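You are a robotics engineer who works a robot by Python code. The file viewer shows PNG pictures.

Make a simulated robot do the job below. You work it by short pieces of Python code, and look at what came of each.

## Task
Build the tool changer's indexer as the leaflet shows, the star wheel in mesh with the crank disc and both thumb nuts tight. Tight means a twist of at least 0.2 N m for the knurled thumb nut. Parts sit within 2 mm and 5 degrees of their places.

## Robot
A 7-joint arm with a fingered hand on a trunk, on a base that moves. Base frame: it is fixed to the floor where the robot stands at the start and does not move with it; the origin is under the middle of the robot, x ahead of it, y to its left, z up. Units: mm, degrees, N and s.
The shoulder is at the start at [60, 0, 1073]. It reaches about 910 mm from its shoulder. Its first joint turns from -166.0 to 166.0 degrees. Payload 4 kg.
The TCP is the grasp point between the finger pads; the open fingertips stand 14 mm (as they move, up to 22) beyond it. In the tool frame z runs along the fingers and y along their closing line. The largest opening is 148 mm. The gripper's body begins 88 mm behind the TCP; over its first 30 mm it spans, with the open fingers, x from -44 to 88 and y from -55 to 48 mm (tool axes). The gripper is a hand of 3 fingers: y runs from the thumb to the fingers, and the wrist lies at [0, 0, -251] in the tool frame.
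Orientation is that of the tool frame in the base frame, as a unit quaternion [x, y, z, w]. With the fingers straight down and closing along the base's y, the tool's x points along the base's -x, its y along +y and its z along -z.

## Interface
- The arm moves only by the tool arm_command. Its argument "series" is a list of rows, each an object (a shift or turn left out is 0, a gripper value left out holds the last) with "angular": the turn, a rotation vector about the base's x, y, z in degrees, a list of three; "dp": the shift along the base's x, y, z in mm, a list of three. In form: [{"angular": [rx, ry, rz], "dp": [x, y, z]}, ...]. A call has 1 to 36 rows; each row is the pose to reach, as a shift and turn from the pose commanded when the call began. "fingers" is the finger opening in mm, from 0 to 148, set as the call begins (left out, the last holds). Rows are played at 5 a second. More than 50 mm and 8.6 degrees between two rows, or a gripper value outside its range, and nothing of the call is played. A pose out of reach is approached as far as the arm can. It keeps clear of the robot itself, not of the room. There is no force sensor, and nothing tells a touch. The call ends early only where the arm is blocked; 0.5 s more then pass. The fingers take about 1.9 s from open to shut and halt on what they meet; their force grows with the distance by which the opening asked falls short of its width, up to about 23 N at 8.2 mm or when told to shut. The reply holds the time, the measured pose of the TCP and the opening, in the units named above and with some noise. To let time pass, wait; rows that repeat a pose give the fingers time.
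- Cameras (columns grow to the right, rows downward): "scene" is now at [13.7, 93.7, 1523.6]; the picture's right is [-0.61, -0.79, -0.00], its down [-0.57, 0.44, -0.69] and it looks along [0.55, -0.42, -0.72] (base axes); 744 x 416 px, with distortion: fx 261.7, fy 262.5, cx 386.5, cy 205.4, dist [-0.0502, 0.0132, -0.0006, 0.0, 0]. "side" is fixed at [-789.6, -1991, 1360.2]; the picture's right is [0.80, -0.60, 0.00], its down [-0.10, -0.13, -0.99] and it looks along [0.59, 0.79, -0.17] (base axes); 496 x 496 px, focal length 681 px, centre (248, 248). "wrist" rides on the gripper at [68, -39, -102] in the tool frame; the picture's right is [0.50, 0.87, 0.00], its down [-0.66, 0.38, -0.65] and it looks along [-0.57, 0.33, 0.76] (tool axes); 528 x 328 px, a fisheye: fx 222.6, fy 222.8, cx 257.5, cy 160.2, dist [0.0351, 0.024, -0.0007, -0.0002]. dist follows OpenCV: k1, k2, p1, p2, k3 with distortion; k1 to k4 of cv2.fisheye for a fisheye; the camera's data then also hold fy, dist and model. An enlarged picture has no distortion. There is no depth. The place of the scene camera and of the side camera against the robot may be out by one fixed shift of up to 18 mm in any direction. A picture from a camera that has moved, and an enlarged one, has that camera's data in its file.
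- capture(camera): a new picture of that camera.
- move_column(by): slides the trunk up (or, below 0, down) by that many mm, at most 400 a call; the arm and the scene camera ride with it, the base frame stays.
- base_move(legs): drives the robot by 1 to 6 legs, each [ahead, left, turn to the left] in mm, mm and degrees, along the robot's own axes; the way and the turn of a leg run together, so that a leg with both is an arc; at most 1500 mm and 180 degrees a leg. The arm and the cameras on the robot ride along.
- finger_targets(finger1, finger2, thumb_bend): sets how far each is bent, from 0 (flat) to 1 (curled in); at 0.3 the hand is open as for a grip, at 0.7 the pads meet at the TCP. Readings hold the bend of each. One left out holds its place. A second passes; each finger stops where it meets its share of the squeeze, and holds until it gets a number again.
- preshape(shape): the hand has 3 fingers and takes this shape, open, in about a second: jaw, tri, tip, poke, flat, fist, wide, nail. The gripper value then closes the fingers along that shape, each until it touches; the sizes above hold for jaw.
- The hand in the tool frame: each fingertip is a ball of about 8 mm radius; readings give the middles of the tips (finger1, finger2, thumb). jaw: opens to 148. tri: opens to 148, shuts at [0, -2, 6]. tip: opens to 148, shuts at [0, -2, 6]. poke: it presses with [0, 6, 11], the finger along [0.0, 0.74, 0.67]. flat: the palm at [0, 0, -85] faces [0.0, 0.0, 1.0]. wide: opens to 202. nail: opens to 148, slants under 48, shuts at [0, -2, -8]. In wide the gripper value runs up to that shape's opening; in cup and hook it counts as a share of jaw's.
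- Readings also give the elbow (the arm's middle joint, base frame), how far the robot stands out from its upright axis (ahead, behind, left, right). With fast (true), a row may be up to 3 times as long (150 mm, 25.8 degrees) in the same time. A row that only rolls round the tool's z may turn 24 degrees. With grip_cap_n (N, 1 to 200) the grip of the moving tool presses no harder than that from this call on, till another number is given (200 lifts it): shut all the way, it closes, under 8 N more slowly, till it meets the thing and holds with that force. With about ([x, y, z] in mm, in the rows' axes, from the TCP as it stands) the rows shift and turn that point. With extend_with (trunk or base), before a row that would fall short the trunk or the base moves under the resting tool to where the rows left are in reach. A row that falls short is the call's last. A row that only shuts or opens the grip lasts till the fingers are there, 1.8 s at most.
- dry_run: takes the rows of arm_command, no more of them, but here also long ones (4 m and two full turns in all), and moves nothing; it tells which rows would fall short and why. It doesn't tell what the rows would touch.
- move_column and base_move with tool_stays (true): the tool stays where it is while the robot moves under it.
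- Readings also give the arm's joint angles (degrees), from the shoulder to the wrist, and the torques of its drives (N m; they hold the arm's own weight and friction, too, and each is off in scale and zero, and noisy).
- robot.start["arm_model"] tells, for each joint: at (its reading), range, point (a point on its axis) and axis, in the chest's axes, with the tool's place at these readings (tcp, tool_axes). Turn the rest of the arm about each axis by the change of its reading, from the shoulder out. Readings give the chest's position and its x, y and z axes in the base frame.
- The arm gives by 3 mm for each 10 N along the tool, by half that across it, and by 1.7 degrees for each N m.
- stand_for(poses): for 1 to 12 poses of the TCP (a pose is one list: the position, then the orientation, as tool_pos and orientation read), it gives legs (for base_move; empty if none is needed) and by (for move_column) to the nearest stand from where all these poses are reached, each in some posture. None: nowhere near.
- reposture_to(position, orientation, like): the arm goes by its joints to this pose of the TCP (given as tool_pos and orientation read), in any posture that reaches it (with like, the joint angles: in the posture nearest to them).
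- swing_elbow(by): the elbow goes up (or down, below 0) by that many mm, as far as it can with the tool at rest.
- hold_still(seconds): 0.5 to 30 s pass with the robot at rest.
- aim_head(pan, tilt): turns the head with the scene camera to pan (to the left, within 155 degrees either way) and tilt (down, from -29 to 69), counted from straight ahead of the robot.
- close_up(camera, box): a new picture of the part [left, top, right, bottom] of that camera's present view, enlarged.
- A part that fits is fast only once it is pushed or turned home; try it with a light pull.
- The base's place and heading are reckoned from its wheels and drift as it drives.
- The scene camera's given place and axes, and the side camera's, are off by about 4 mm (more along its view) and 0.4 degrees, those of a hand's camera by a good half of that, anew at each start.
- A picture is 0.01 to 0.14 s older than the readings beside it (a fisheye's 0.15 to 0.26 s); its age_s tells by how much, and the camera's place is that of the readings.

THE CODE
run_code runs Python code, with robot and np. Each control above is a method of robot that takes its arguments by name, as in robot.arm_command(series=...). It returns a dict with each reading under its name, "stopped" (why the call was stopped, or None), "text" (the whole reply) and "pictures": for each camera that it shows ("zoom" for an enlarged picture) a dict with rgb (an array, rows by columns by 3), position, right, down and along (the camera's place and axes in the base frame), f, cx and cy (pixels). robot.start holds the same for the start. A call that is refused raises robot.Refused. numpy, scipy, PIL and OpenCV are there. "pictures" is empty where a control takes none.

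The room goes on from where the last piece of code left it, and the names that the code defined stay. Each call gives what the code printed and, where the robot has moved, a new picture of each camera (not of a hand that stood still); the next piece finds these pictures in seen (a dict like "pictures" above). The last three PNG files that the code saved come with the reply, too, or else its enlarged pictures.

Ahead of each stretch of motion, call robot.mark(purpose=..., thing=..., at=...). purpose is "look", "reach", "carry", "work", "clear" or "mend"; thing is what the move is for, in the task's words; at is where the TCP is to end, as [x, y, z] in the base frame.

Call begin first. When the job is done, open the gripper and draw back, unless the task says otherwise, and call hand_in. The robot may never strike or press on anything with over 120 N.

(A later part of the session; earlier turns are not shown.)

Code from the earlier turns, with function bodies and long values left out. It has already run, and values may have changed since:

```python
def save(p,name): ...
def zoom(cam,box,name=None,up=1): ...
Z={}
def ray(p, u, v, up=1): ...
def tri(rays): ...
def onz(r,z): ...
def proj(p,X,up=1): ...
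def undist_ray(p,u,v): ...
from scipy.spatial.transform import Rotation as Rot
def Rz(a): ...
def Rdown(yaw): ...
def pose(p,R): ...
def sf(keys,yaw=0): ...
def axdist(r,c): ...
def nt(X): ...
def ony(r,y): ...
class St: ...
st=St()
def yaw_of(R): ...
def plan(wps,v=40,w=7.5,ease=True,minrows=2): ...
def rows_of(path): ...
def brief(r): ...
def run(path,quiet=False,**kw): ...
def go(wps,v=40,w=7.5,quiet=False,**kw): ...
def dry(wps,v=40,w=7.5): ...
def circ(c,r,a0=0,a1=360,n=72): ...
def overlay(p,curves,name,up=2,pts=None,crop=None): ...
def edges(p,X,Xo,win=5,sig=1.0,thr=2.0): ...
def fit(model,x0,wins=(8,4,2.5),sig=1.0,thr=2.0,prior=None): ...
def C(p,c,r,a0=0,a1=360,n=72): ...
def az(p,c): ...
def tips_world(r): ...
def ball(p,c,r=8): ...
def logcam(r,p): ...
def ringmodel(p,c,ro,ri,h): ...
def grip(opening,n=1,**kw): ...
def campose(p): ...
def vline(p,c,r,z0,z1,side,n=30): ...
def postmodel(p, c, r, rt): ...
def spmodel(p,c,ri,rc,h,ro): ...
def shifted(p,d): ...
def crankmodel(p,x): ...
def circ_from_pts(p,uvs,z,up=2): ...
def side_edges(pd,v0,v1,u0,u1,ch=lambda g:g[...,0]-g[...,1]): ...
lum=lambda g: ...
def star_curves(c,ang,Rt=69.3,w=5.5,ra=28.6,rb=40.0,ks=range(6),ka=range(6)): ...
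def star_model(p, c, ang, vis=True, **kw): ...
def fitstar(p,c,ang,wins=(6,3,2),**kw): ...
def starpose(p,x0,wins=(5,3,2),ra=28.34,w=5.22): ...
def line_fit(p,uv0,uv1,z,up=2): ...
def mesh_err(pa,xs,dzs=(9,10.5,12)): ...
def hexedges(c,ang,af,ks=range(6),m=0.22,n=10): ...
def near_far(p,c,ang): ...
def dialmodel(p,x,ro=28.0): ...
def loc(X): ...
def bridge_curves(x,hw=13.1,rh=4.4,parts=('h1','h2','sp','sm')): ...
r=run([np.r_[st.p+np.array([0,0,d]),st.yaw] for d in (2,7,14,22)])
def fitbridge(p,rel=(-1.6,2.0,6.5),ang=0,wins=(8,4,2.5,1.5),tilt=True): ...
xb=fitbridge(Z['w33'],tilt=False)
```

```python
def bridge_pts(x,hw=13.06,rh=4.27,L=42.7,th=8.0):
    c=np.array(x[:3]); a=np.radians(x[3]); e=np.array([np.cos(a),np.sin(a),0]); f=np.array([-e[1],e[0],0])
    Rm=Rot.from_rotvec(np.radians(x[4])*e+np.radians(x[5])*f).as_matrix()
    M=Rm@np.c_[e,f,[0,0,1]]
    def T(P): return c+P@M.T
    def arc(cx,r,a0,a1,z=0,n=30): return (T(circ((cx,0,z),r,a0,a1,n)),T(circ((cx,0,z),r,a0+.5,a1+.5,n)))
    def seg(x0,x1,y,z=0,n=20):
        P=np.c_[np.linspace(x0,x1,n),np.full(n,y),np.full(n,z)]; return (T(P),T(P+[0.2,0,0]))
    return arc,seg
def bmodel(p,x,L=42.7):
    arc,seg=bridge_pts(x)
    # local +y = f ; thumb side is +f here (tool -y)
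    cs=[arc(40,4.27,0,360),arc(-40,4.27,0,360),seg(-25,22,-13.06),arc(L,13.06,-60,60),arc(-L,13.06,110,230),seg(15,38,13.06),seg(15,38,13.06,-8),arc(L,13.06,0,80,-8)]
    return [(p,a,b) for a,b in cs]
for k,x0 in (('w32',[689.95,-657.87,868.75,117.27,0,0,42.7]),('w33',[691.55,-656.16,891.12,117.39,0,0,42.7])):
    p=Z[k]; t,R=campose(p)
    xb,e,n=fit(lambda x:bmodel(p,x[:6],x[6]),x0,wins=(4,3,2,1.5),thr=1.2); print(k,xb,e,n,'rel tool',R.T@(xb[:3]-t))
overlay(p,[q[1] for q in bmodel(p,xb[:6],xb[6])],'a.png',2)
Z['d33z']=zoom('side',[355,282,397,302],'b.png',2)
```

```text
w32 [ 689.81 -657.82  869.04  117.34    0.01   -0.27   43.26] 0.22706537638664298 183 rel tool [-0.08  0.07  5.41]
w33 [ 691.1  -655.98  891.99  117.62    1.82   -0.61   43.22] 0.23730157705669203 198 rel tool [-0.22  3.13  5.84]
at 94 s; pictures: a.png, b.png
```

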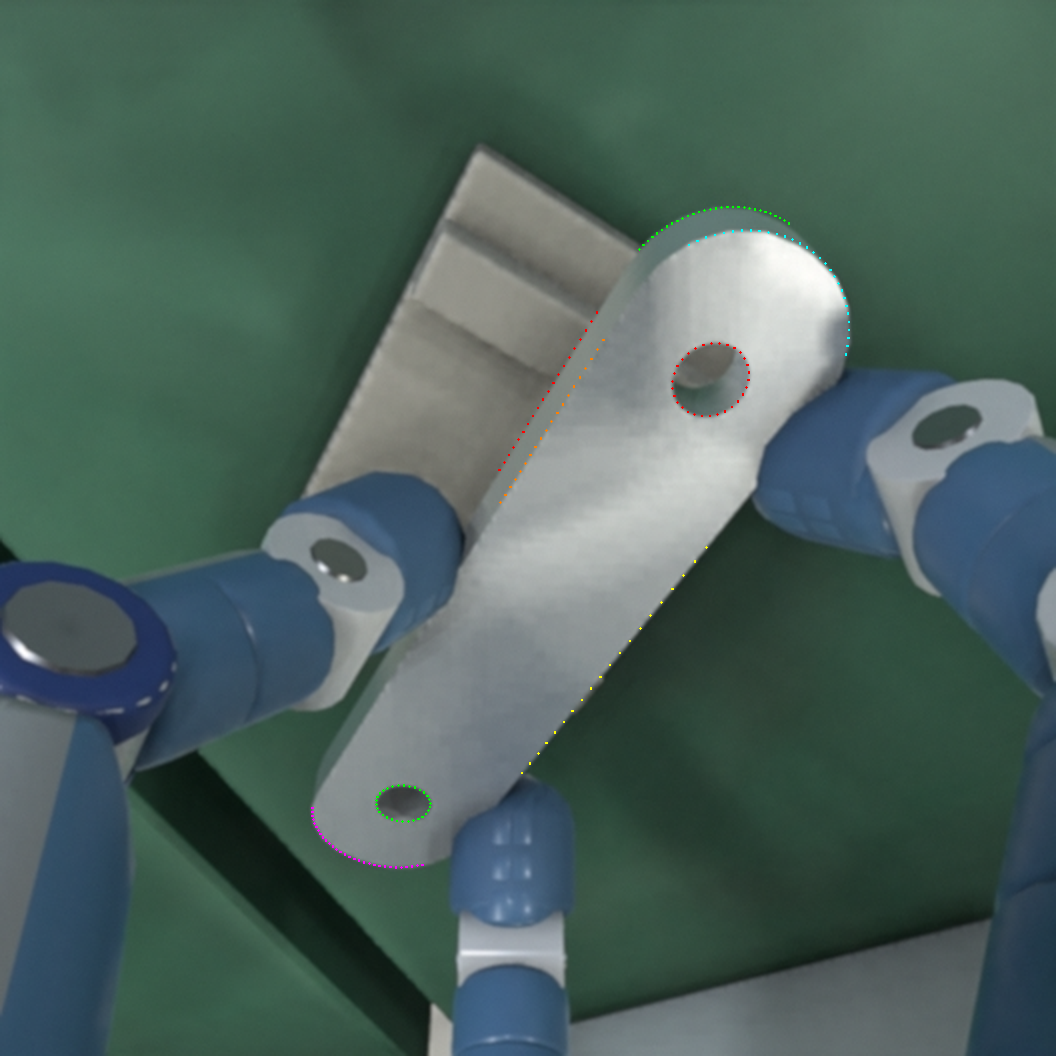

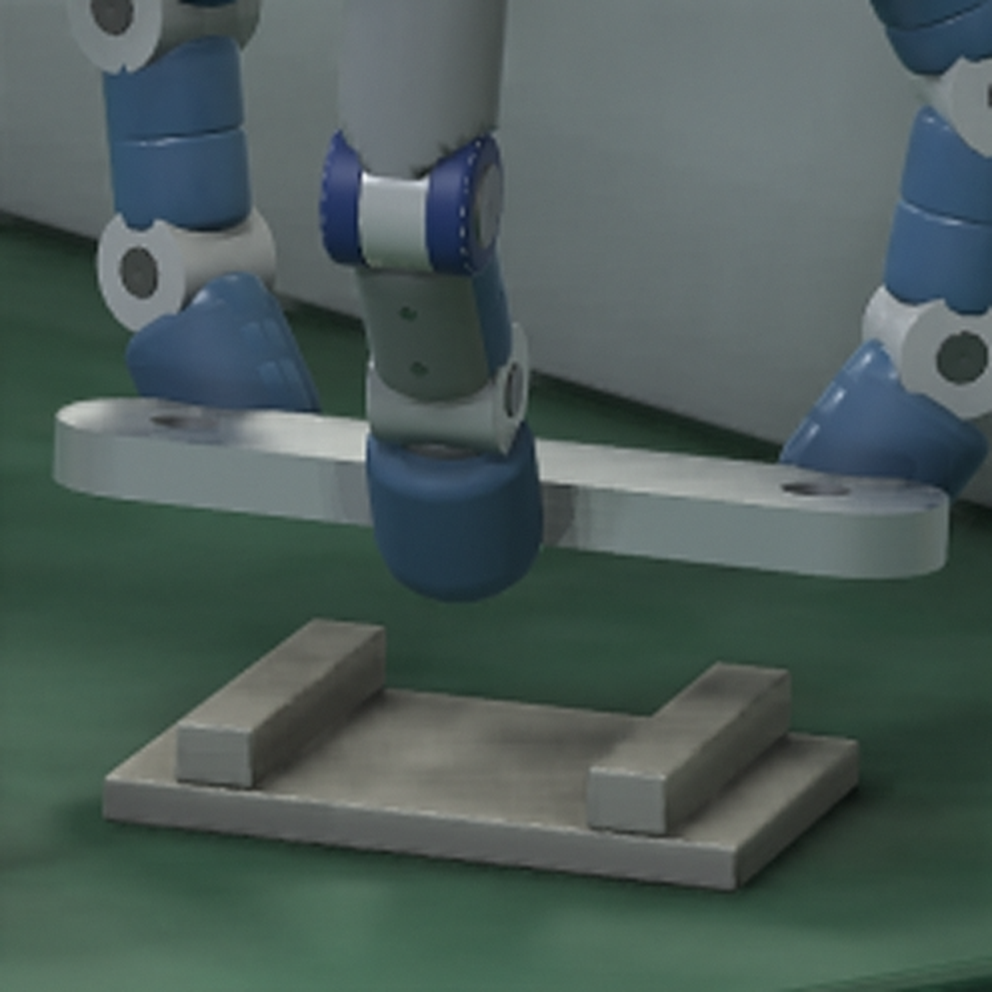

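```python
r=go([((675,-642,935),-66),((620,-575,962),-84),((572,-523,962),-97),((565.0,-516.4,948),-98.05)],v=26,w=5)
Z['w34']=zoom('wrist',[170,30,370,230],'a.png',2); logcam(r,Z['w34'])
Z['d34']=zoom('side',[283,250,343,310],'b.png',2)
p=Z['w34']; t,R=campose(p)
xb,e,n=fit(lambda x:bmodel(p,x[:6],43.23),[*(t+R@np.array([-0.2,3.1,5.84])),180.35+yaw_of(R),1.8,-0.6],wins=(4,3,2,1.5),thr=1.2); print(xb,e,n,'rel tool',R.T@(xb[:3]-t),t)
Z['w34a']=zoom('wrist',[270,50,335,115],'c.png',2)
```

```text
t 97.6 pos [566.7, -516.4, 947.1] yaw -98.0 tilt [-0.23  0.26] open 37.6 stopped None
  q [29.7, 32.6, -3.4, 106.0, 2.9, 41.8, -26.9] tq [0.18, -13.52, -0.16, -5.63, -0.04, 0.05, 0.0] chest [124.5, -272.7, 1152.0] elbow [369.9, -379.9, 1418.2]
  tips [[36.9, 22.8, 6.5], [-37.2, 23.6, 6.1], [0.1, -14.8, 7.7]] bend [0.51, 0.51, 0.68] cmd [ 565.  -516.4  948. ] -98.05
[ 569.21 -517.48  940.65   82.38    1.9    -0.66] 0.22344374154992644 201 rel tool [-0.32  3.16  5.86] [ 566.15 -516.75  946.52]
at 98 s; pictures: scene, wrist, side, a.png, b.png, c.png
```

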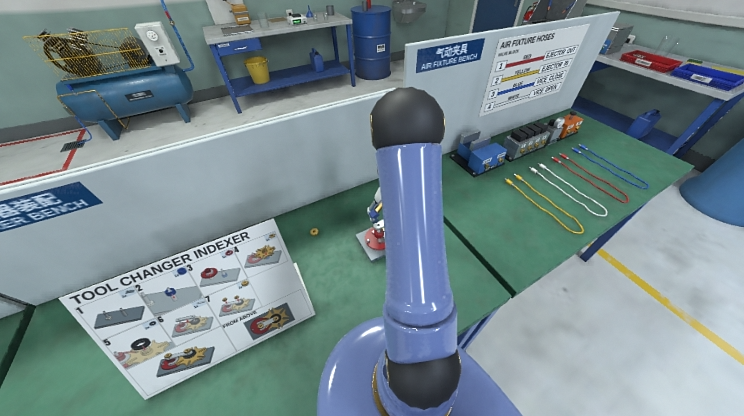

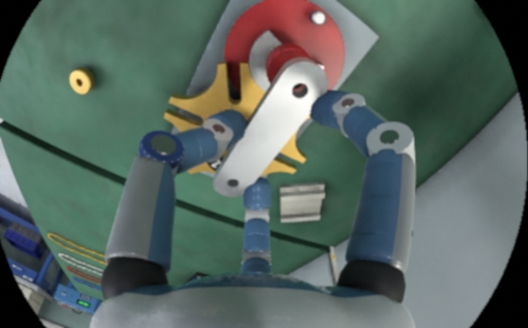

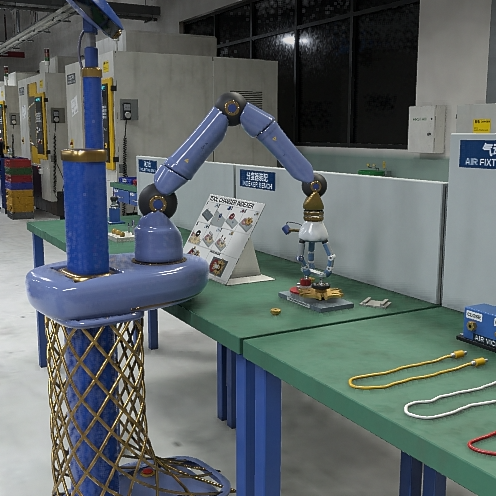

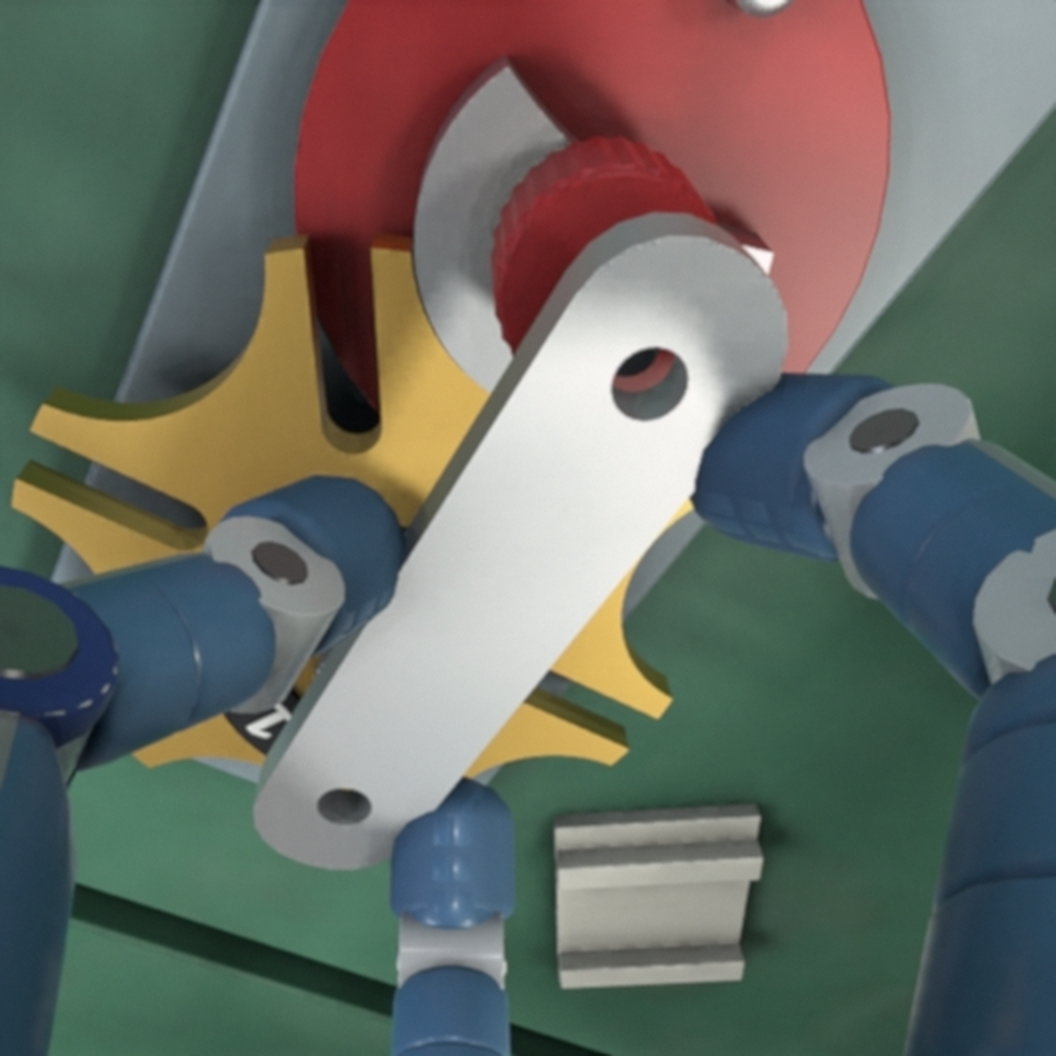

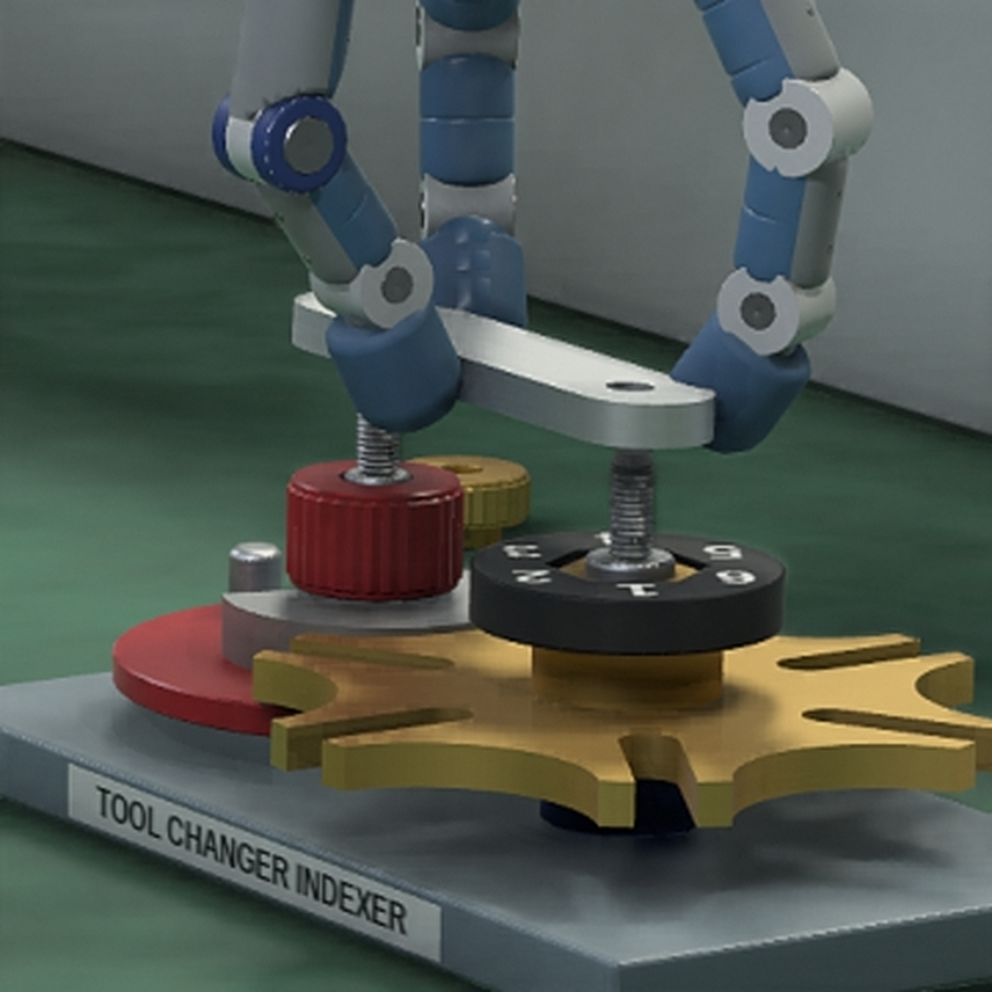

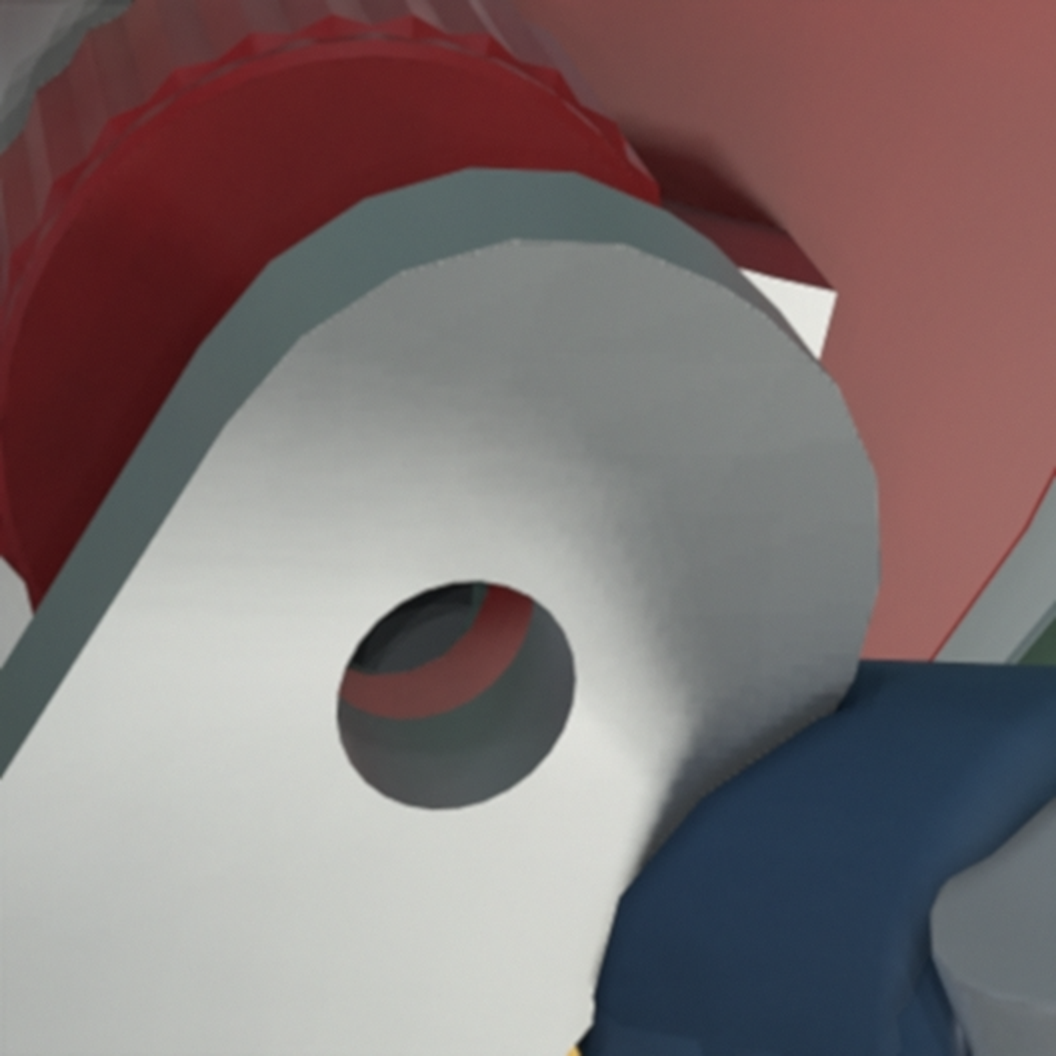

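```python
Z['w34b']=zoom('wrist',[160,0,380,220])
p=Z['w34b']
xs,e,n,m=starpose(p,[562.6,-556.6,884.5,112.6,0,0],wins=(8,5,3,2)); print('star',xs,e,n)
xs2,e,n=fit(lambda x:star_model(p,x[:3],x[3],w=5.22,ra=28.34),xs[:4],wins=(2,1.5),thr=4); print('star level',xs2,e,n)
zd=xs2[2]-7.8-2.3  # crank disc top, a little under the wheel
a=az(p,(573.5,-477,zd))
for zz in (zd-1,zd,zd+1):
    y,e,n=fit(lambda y:[C(p,(y[0],y[1],zz),y[2],110,200,50),C(p,(y[0],y[1],zz),y[2],-10,70,50)],[573.8,-477.3,48],wins=(6,3,2)); print('disc',zz,y,e,n)
arc,seg=bridge_pts(xb)
hA=arc(40,0.001,0,360,-8)[0][0]; hB=arc(-40,0.001,0,360,-8)[0][0]; print('holes (bottom)',hA,hB)
overlay(p,[q[1] for q in m(xs)]+[circ((y[0],y[1],zz),y[2],n=150)],'a.png',2)
pa=Z['w34a']
for z in (925,926.5,928):
    print('stud arc',z,circ_from_pts(pa,[(352,669),(400,676),(445,657),(478,620),(487,588)],z))
```

```text
star [ 564.09 -558.04  884.44  112.72   -0.17   -0.08] 0.05232836882942023 161
star level [ 564.05 -558.    884.48  112.67] 0.03188814748754123 148
disc 873.3836798097465 [ 574.94 -479.07   48.41] 0.22791636145629646 99
disc 874.3836798097465 [ 574.73 -478.87   48.13] 0.22705127939555533 99
disc 875.3836798097465 [ 574.52 -478.67   47.85] 0.21954977504218076 99
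holes (bottom) [ 574.27 -477.71  933.11] [ 563.65 -557.    932.2 ]
stud arc 925 (array([ 575.67, -479.65,  925.  ]), np.float64(3.681631312746665))
stud arc 926.5 (array([ 575.21, -479.23,  926.5 ]), np.float64(3.63709545021958))
stud arc 928 (array([ 574.75, -478.8 ,  928.  ]), np.float64(3.5925595873741094))
at 98 s; pictures: a.png
```

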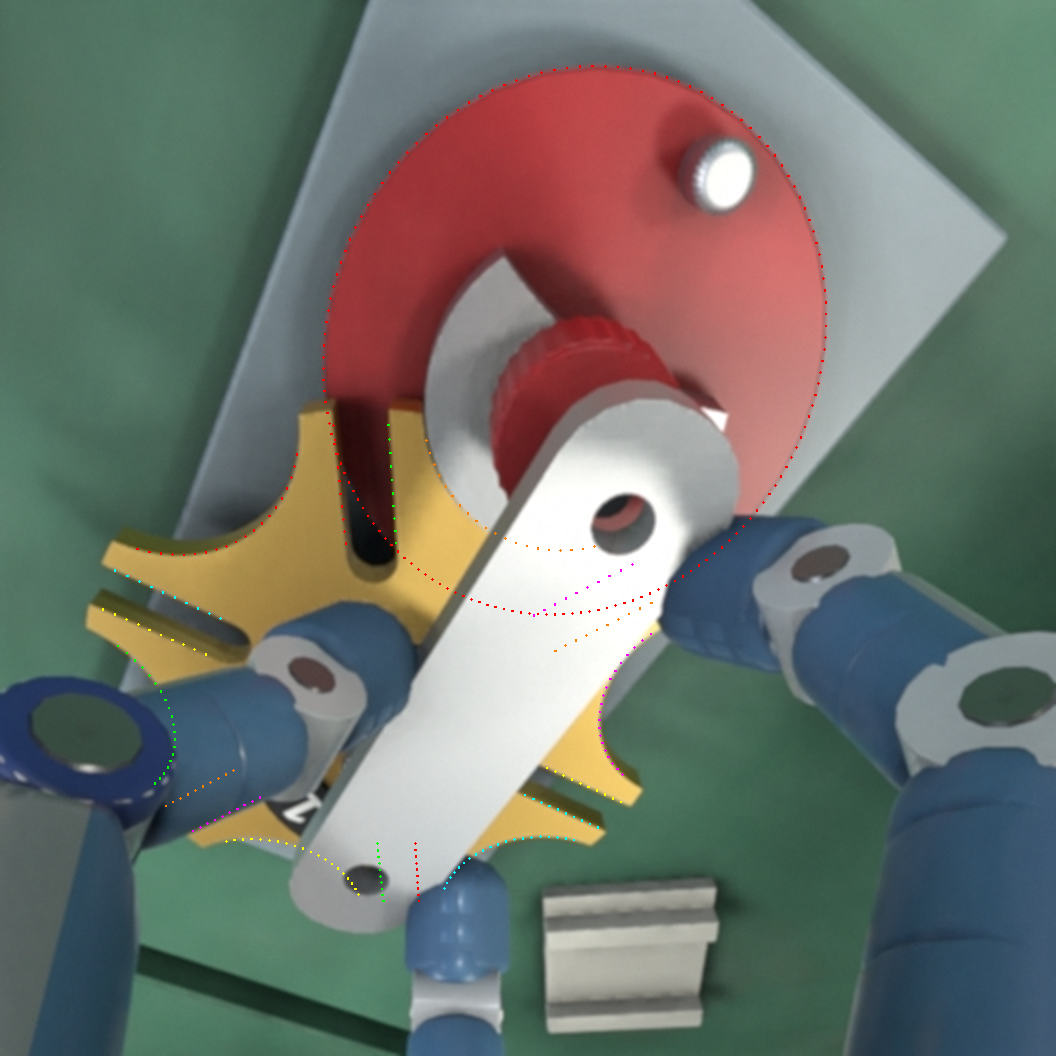

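```python
b=st.p+np.array([0.4,-0.9,0])
r=run([np.r_[b+np.array([0,0,-d]),st.yaw] for d in (1,3,5,7)])
Z['w35']=zoom('wrist',[170,30,370,230]); logcam(r,Z['w35'])
Z['d35']=zoom('side',[283,250,343,310],'b.png',2)
p=Z['w35']; t,R=campose(p)
xb,e,n=fit(lambda x:bmodel(p,x[:6],43.23),[*(t+R@np.array([-0.3,3.15,5.86])),180.35+yaw_of(R),1.9,-0.6],wins=(4,3,2,1.5),thr=1.2); print(xb,e,n,'rel tool',R.T@(xb[:3]-t),t)
Z['w35a']=zoom('wrist',[270,50,335,115],'c.png',2)
```

```text
t 98.8 pos [567.4, -517.5, 940.6] yaw -98.0 tilt [-0.23  0.26] open 37.6 stopped None
  q [29.8, 33.6, -3.4, 105.8, 3.0, 41.0, -27.0] tq [0.45, -13.48, -0.1, -5.53, -0.03, 0.02, -0.04] chest [124.5, -272.7, 1152.0] elbow [372.2, -383.5, 1410.6]
  tips [[36.9, 22.8, 6.5], [-37.2, 23.6, 6.1], [0.1, -14.8, 7.7]] bend [0.51, 0.51, 0.68] cmd [ 565.4 -517.3  941. ] -98.05
[ 569.18 -518.36  934.67   82.28    1.83   -0.46] 0.23266760170889897 202 rel tool [-0.36  3.12  5.98] [ 566.15 -517.59  940.67]
at 99 s; pictures: scene, wrist, side, b.png, c.png
```

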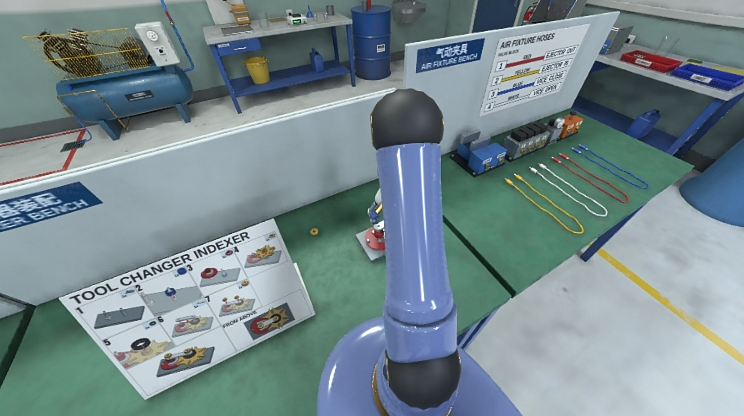

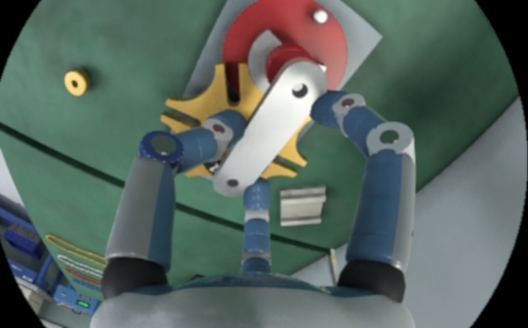

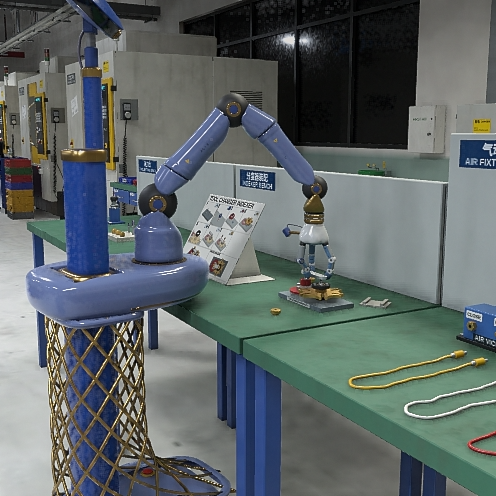

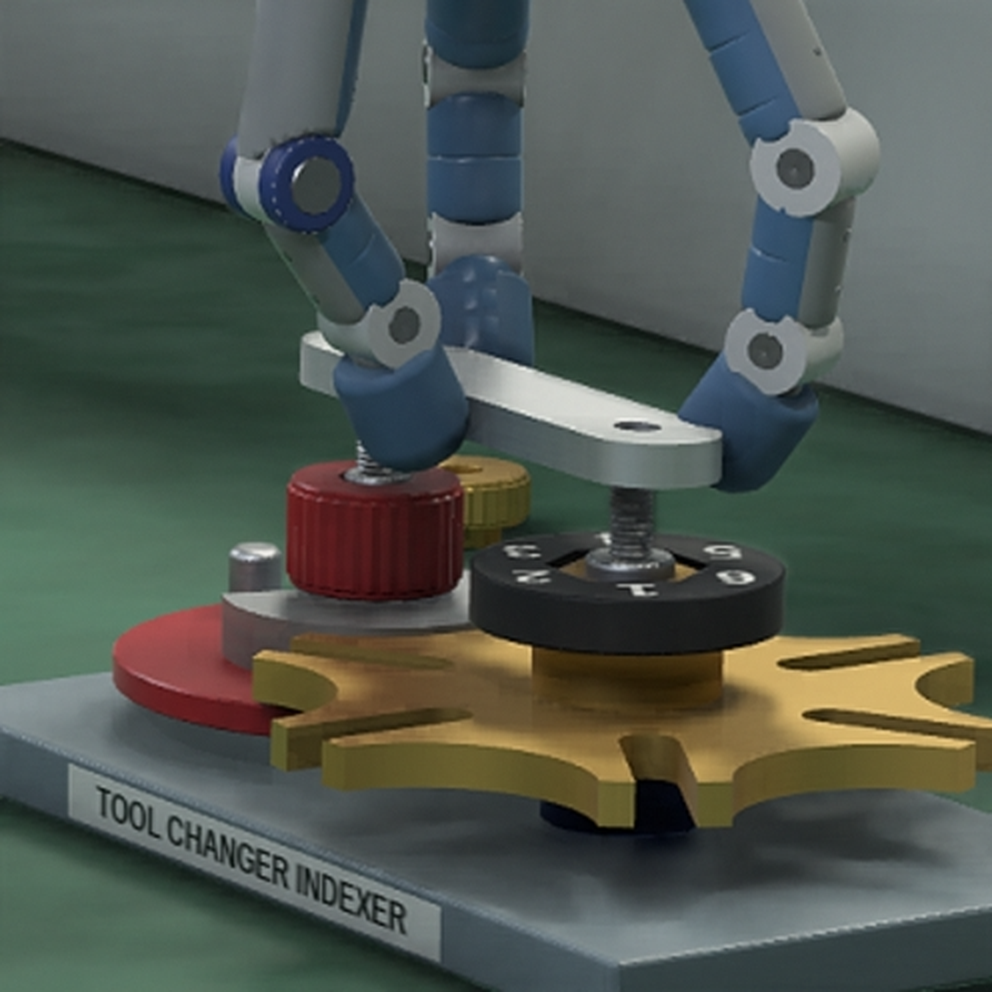

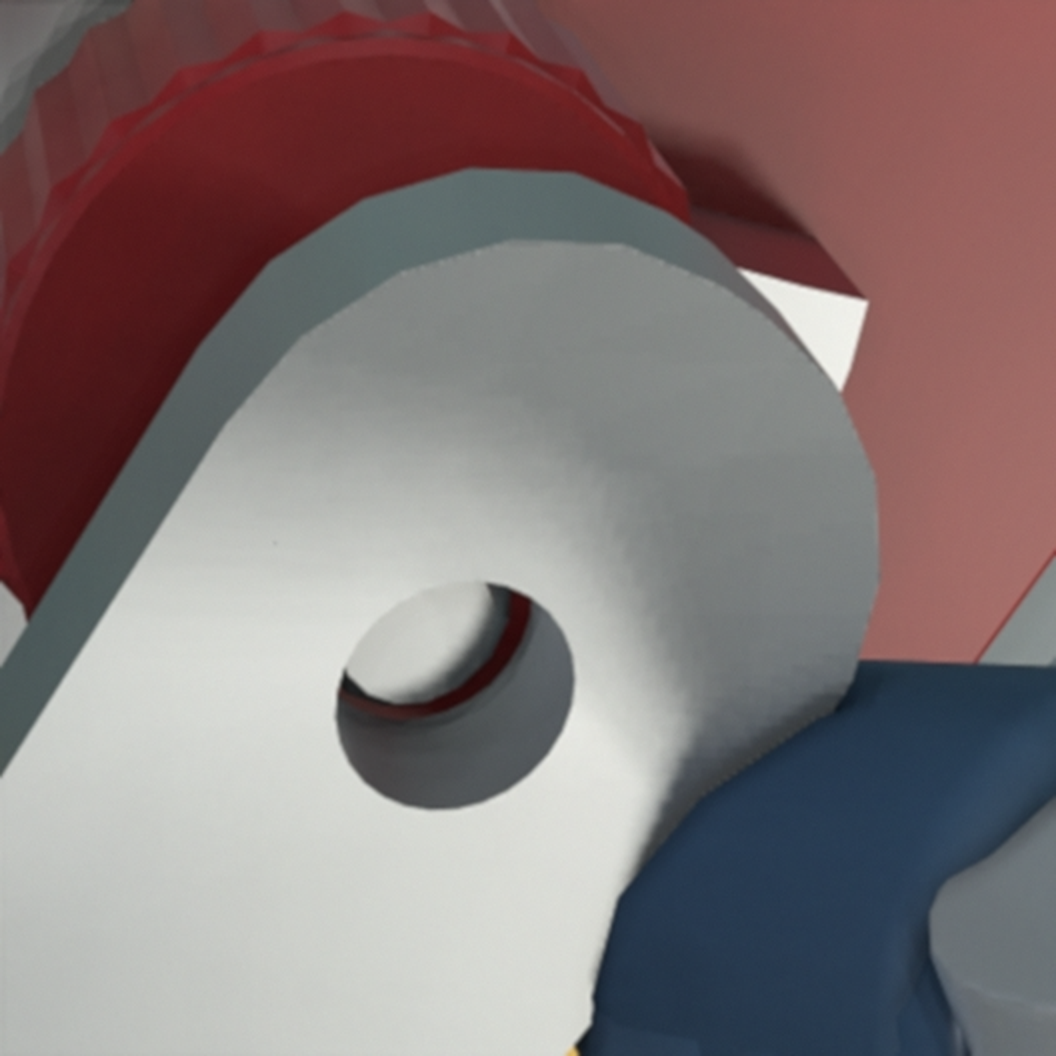

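```python
b=st.p+np.array([-0.45,0.1,0])
r=run([np.r_[b+np.array([0,0,-d]),st.yaw] for d in (1.5,4,7.5,11,13.2)])
Z['w36']=zoom('wrist',[170,30,370,230],'a.png',2); logcam(r,Z['w36'])
Z['d36']=zoom('side',[283,255,343,315],'b.png',2)
p=Z['w36']; t,R=campose(p)
xb,e,n=fit(lambda x:bmodel(p,x[:6],43.23),[*(t+R@np.array([-0.3,3.15,5.86])),180.35+yaw_of(R),1.9,-0.6],wins=(4,3,2,1.5),thr=1.2); print(xb,e,n,'rel tool',R.T@(xb[:3]-t),t)
Z['w36n']=zoom('wrist',[35,55,105,125],'c.png',2)
```

```text
t 100.1 pos [566.9, -517.2, 928.5] yaw -98.0 tilt [-0.23  0.26] open 37.6 stopped None
  q [29.9, 35.0, -3.3, 106.0, 3.1, 39.3, -27.1] tq [-0.3, -13.83, -0.15, -4.79, -0.08, 0.0, 0.05] chest [124.5, -272.7, 1152.0] elbow [375.6, -389.1, 1408.2]
  tips [[36.9, 22.8, 6.5], [-37.2, 23.6, 6.1], [0.1, -14.8, 7.7]] bend [0.51, 0.51, 0.68] cmd [ 564.95 -517.2   927.8 ] -98.05
[ 568.97 -517.98  920.86   82.26    1.77   -0.27] 0.24992959083992244 179 rel tool [-0.43  3.21  6.24] [ 565.89 -517.13  927.12]
at 100 s; pictures: scene, wrist, side, a.png, b.png, c.png
```

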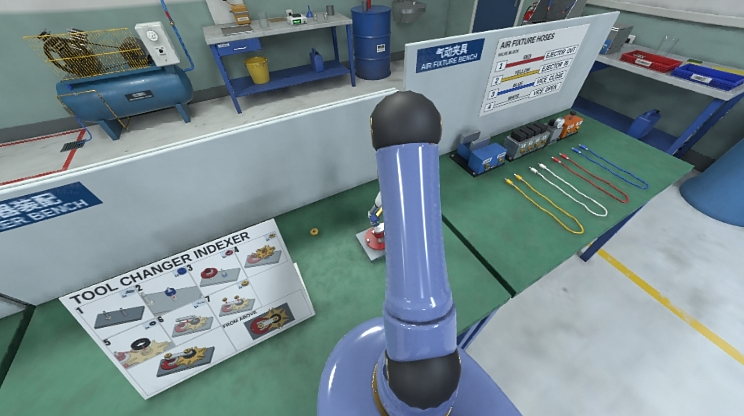

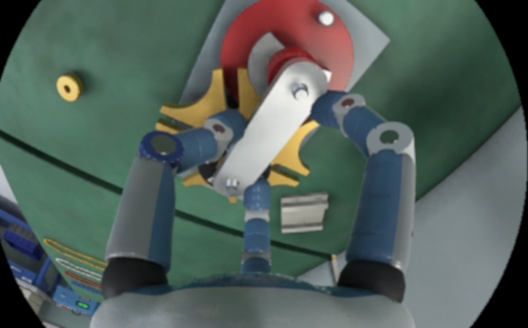

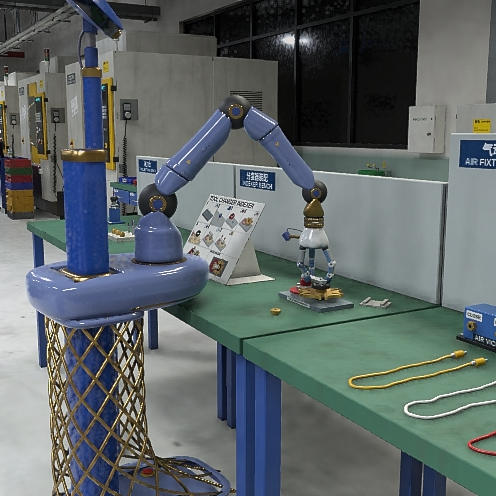

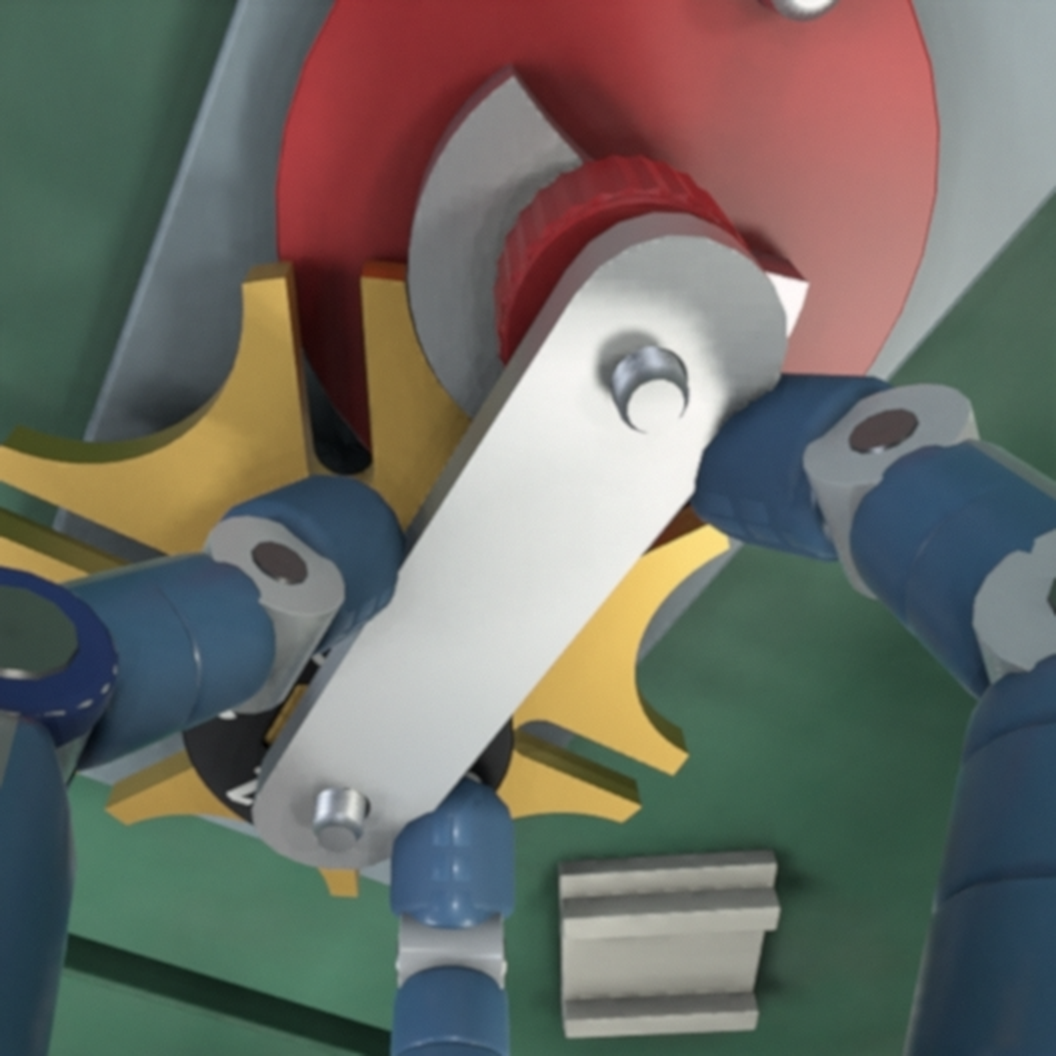

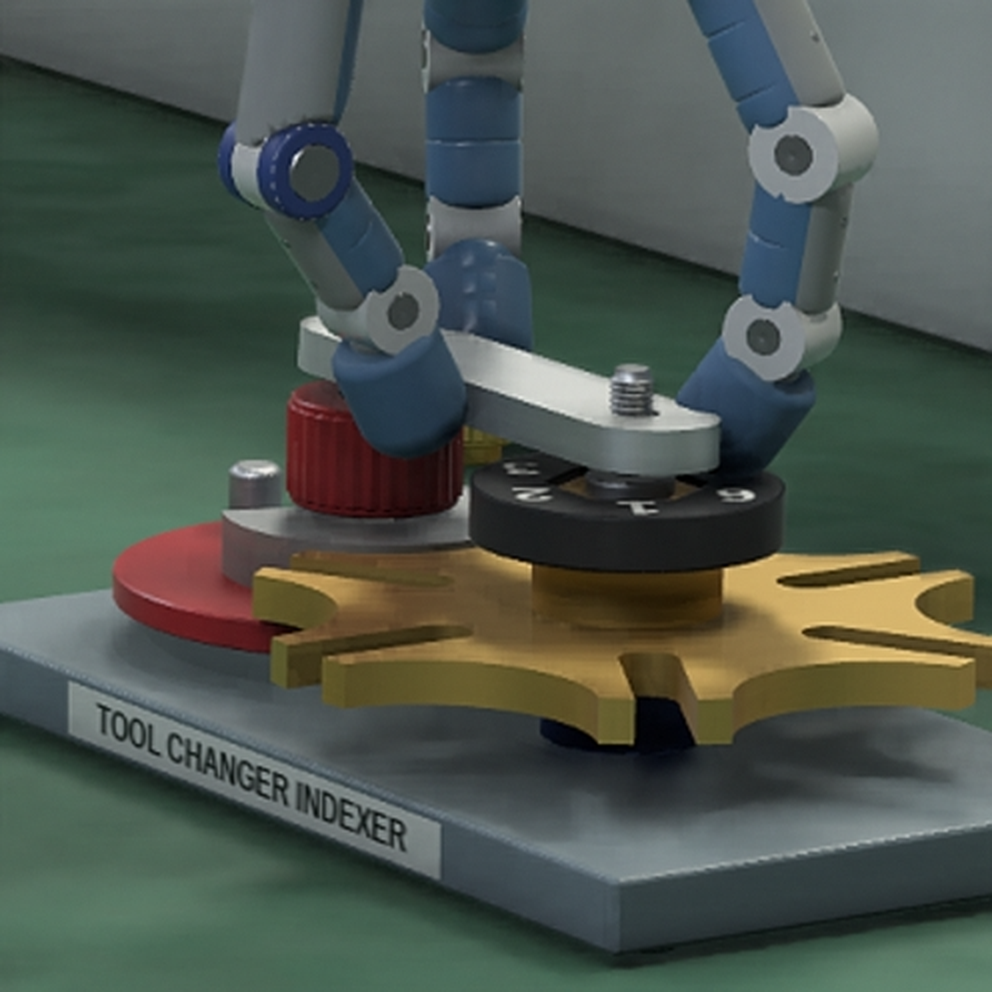

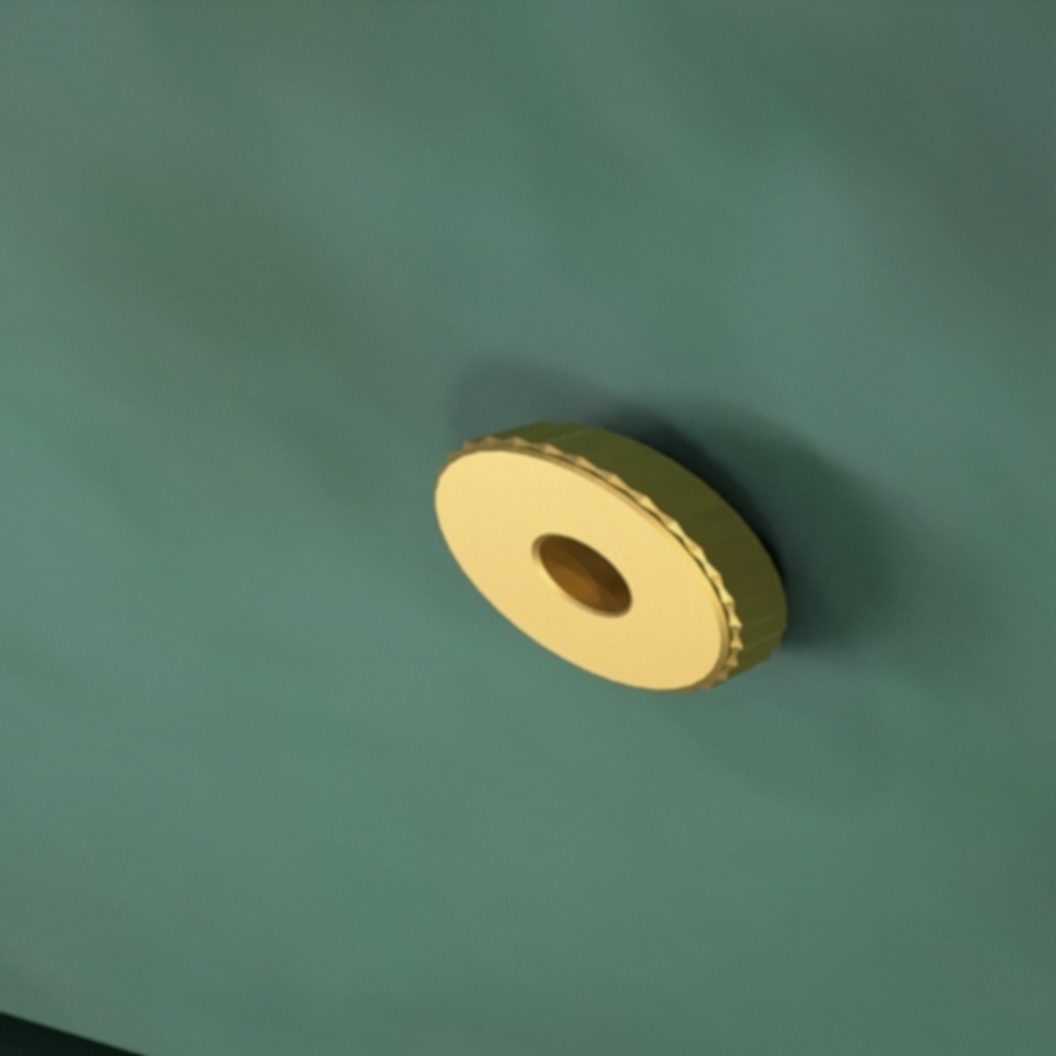

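```python
robot.mark(purpose='clear',thing='bridge',at=[565,-517,960])
r=robot.finger_targets(finger1=0.46,finger2=0.46,thumb_bend=0.61); print(r['fingertips'],r['bend'])
Z['d37']=zoom('side',[283,255,343,315],'a.png',2)
for z in (860,862):
    print('nut1',circ_from_pts(Z['w36n'],[(435,495),(500,450),(620,495),(727,630),(665,689),(530,640)],z),circ_from_pts(Z['w24n'],[(217,265),(250,227),(325,265),(375,350),(340,384),(265,350)],z,up=1))
    print('nut2',circ_from_pts(Z['w8n'],[(144,355),(190,255),(295,202),(332,250),(280,350),(180,398)],z,up=1))
Z['d37n']=zoom('side',[255,292,297,334],'b.png',2)
pd=Z['d37n']; print(((np.array([385,-562,860])-pd['position'])@pd['along'])/pd['f']/2)
```

```text
[[42.6, 26.5, 6.5], [-42.5, 24.3, 6.7], [-0.3, -27.3, 6.0]] [0.47, 0.48, 0.61]
nut1 (array([ 385.  , -564.69,  860.  ]), np.float64(13.457973736942934)) (array([ 382.27, -565.55,  860.  ]), np.float64(13.30765188227442))
nut2 (array([ 743.56, -316.49,  860.  ]), np.float64(13.271963785420928))
nut1 (array([ 386.8 , -563.27,  862.  ]), np.float64(13.299177586651385)) (array([ 383.75, -564.77,  862.  ]), np.float64(13.17969369108433))
nut2 (array([ 744.8 , -315.54,  862.  ]), np.float64(13.122840596810626))
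0.11841467185305776
at 101 s; pictures: scene, wrist, side, a.png, b.png
```

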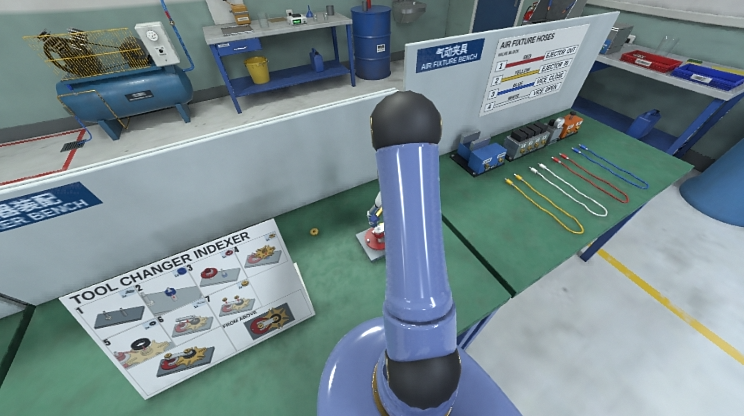

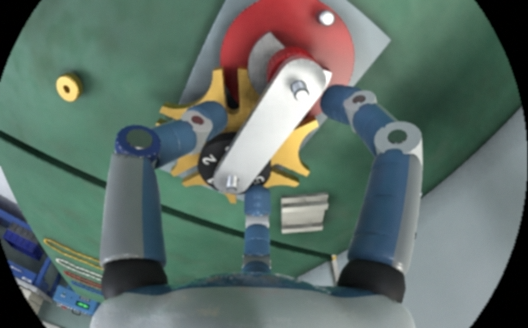

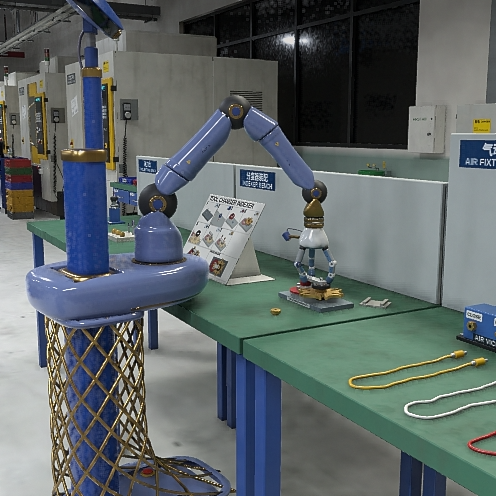

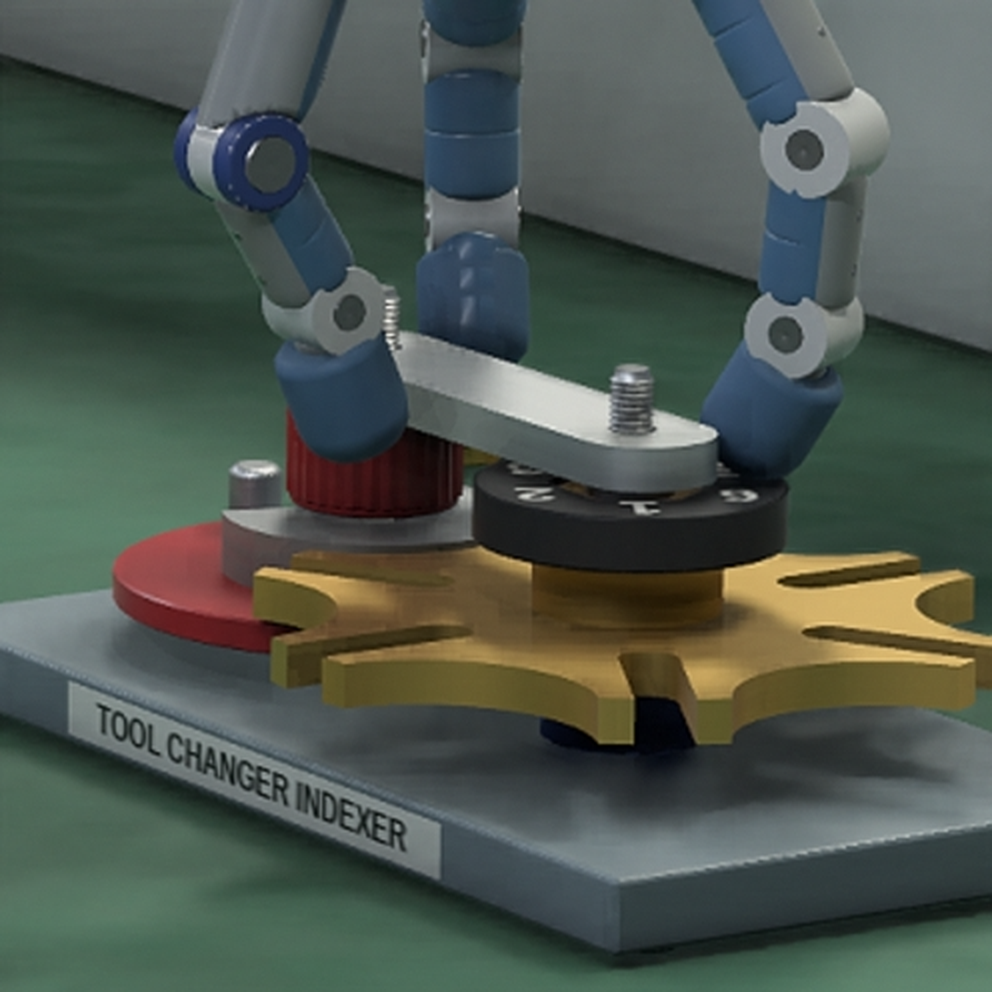

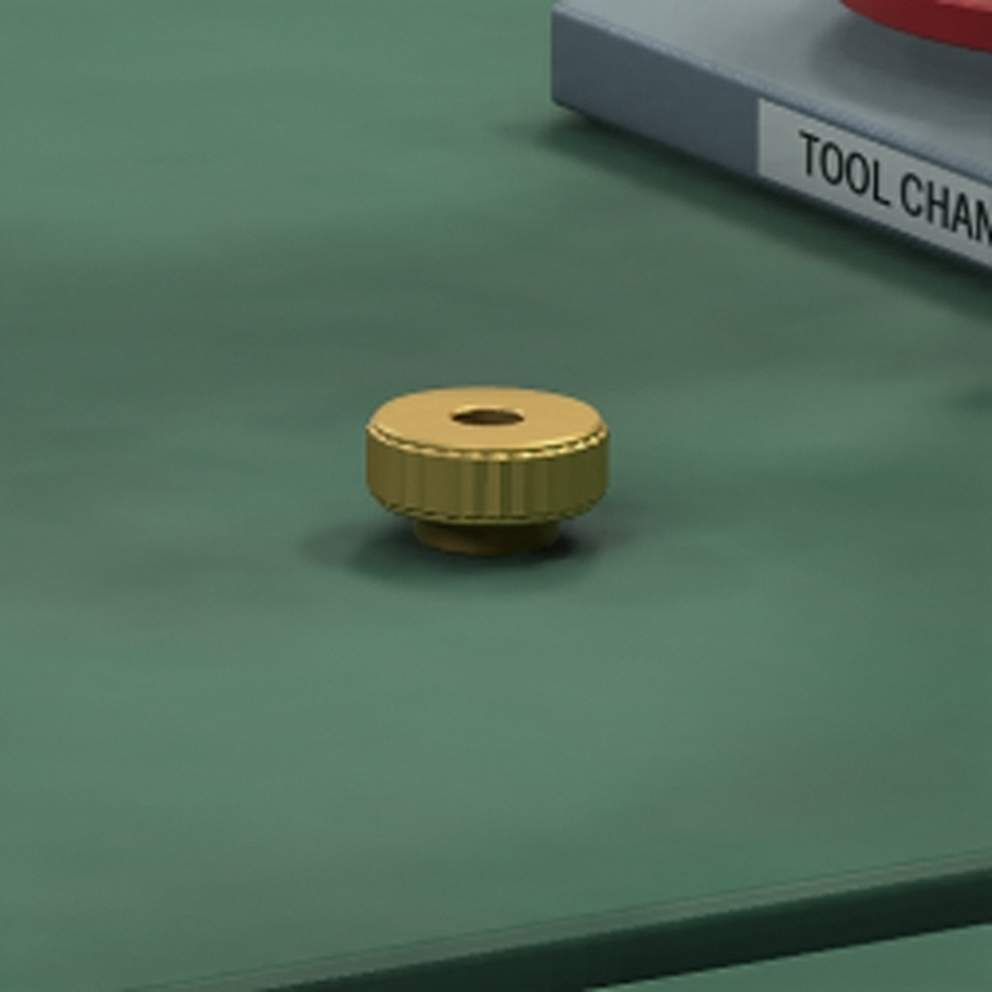

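```python
r=go([(st.p+np.array([0,0,27]),st.yaw)],v=20,quiet=True)
Z['w38']=zoom('wrist',[170,10,370,210],'c.png',2); logcam(r,Z['w38'])
robot.mark(purpose='reach',thing='thumb nut',at=[385,-564,867])
r=go([((530,-524,962),-98.5),((420,-556,935),-100),((385,-564,897),-100)],fingers=48)
Z['w39']=zoom('wrist',[215,75,300,160],'a.png',2); logcam(r,Z['w39'])
Z['d39']=zoom('side',[250,262,350,332],'b.png',2)
def nutmodel(p,x,rt=13.3,rc=4.35):
    c=np.array(x[:3]); a=az(p,c)
    return [C(p,c,rt,a+110,a+250),C(p,c,x[3],a-70,a+70,30)]
p=Z['w39']; t,R=campose(p); print(t)
```

```text
t 104.4 pos [387.1, -565.5, 898.0] yaw -100.0 tilt [0.26 0.22] open 50.0 stopped None
  q [51.4, 28.6, -4.2, 128.2, 5.6, 23.3, -50.3] tq [-0.09, -11.57, -0.37, -3.69, -0.14, 0.15, 0.04] chest [124.4, -272.8, 1152.0] elbow [301.2, -428.7, 1429.2]
  tips [[27.8, 16.0, 5.7], [-27.6, 16.0, 6.2], [0.2, -32.3, 5.4]] bend [0.57, 0.57, 0.56] cmd [ 385. -564.  897.] -100.0
[ 385.86 -563.3   896.44]
at 104 s; pictures: scene, wrist, side, c.png, a.png, b.png
```

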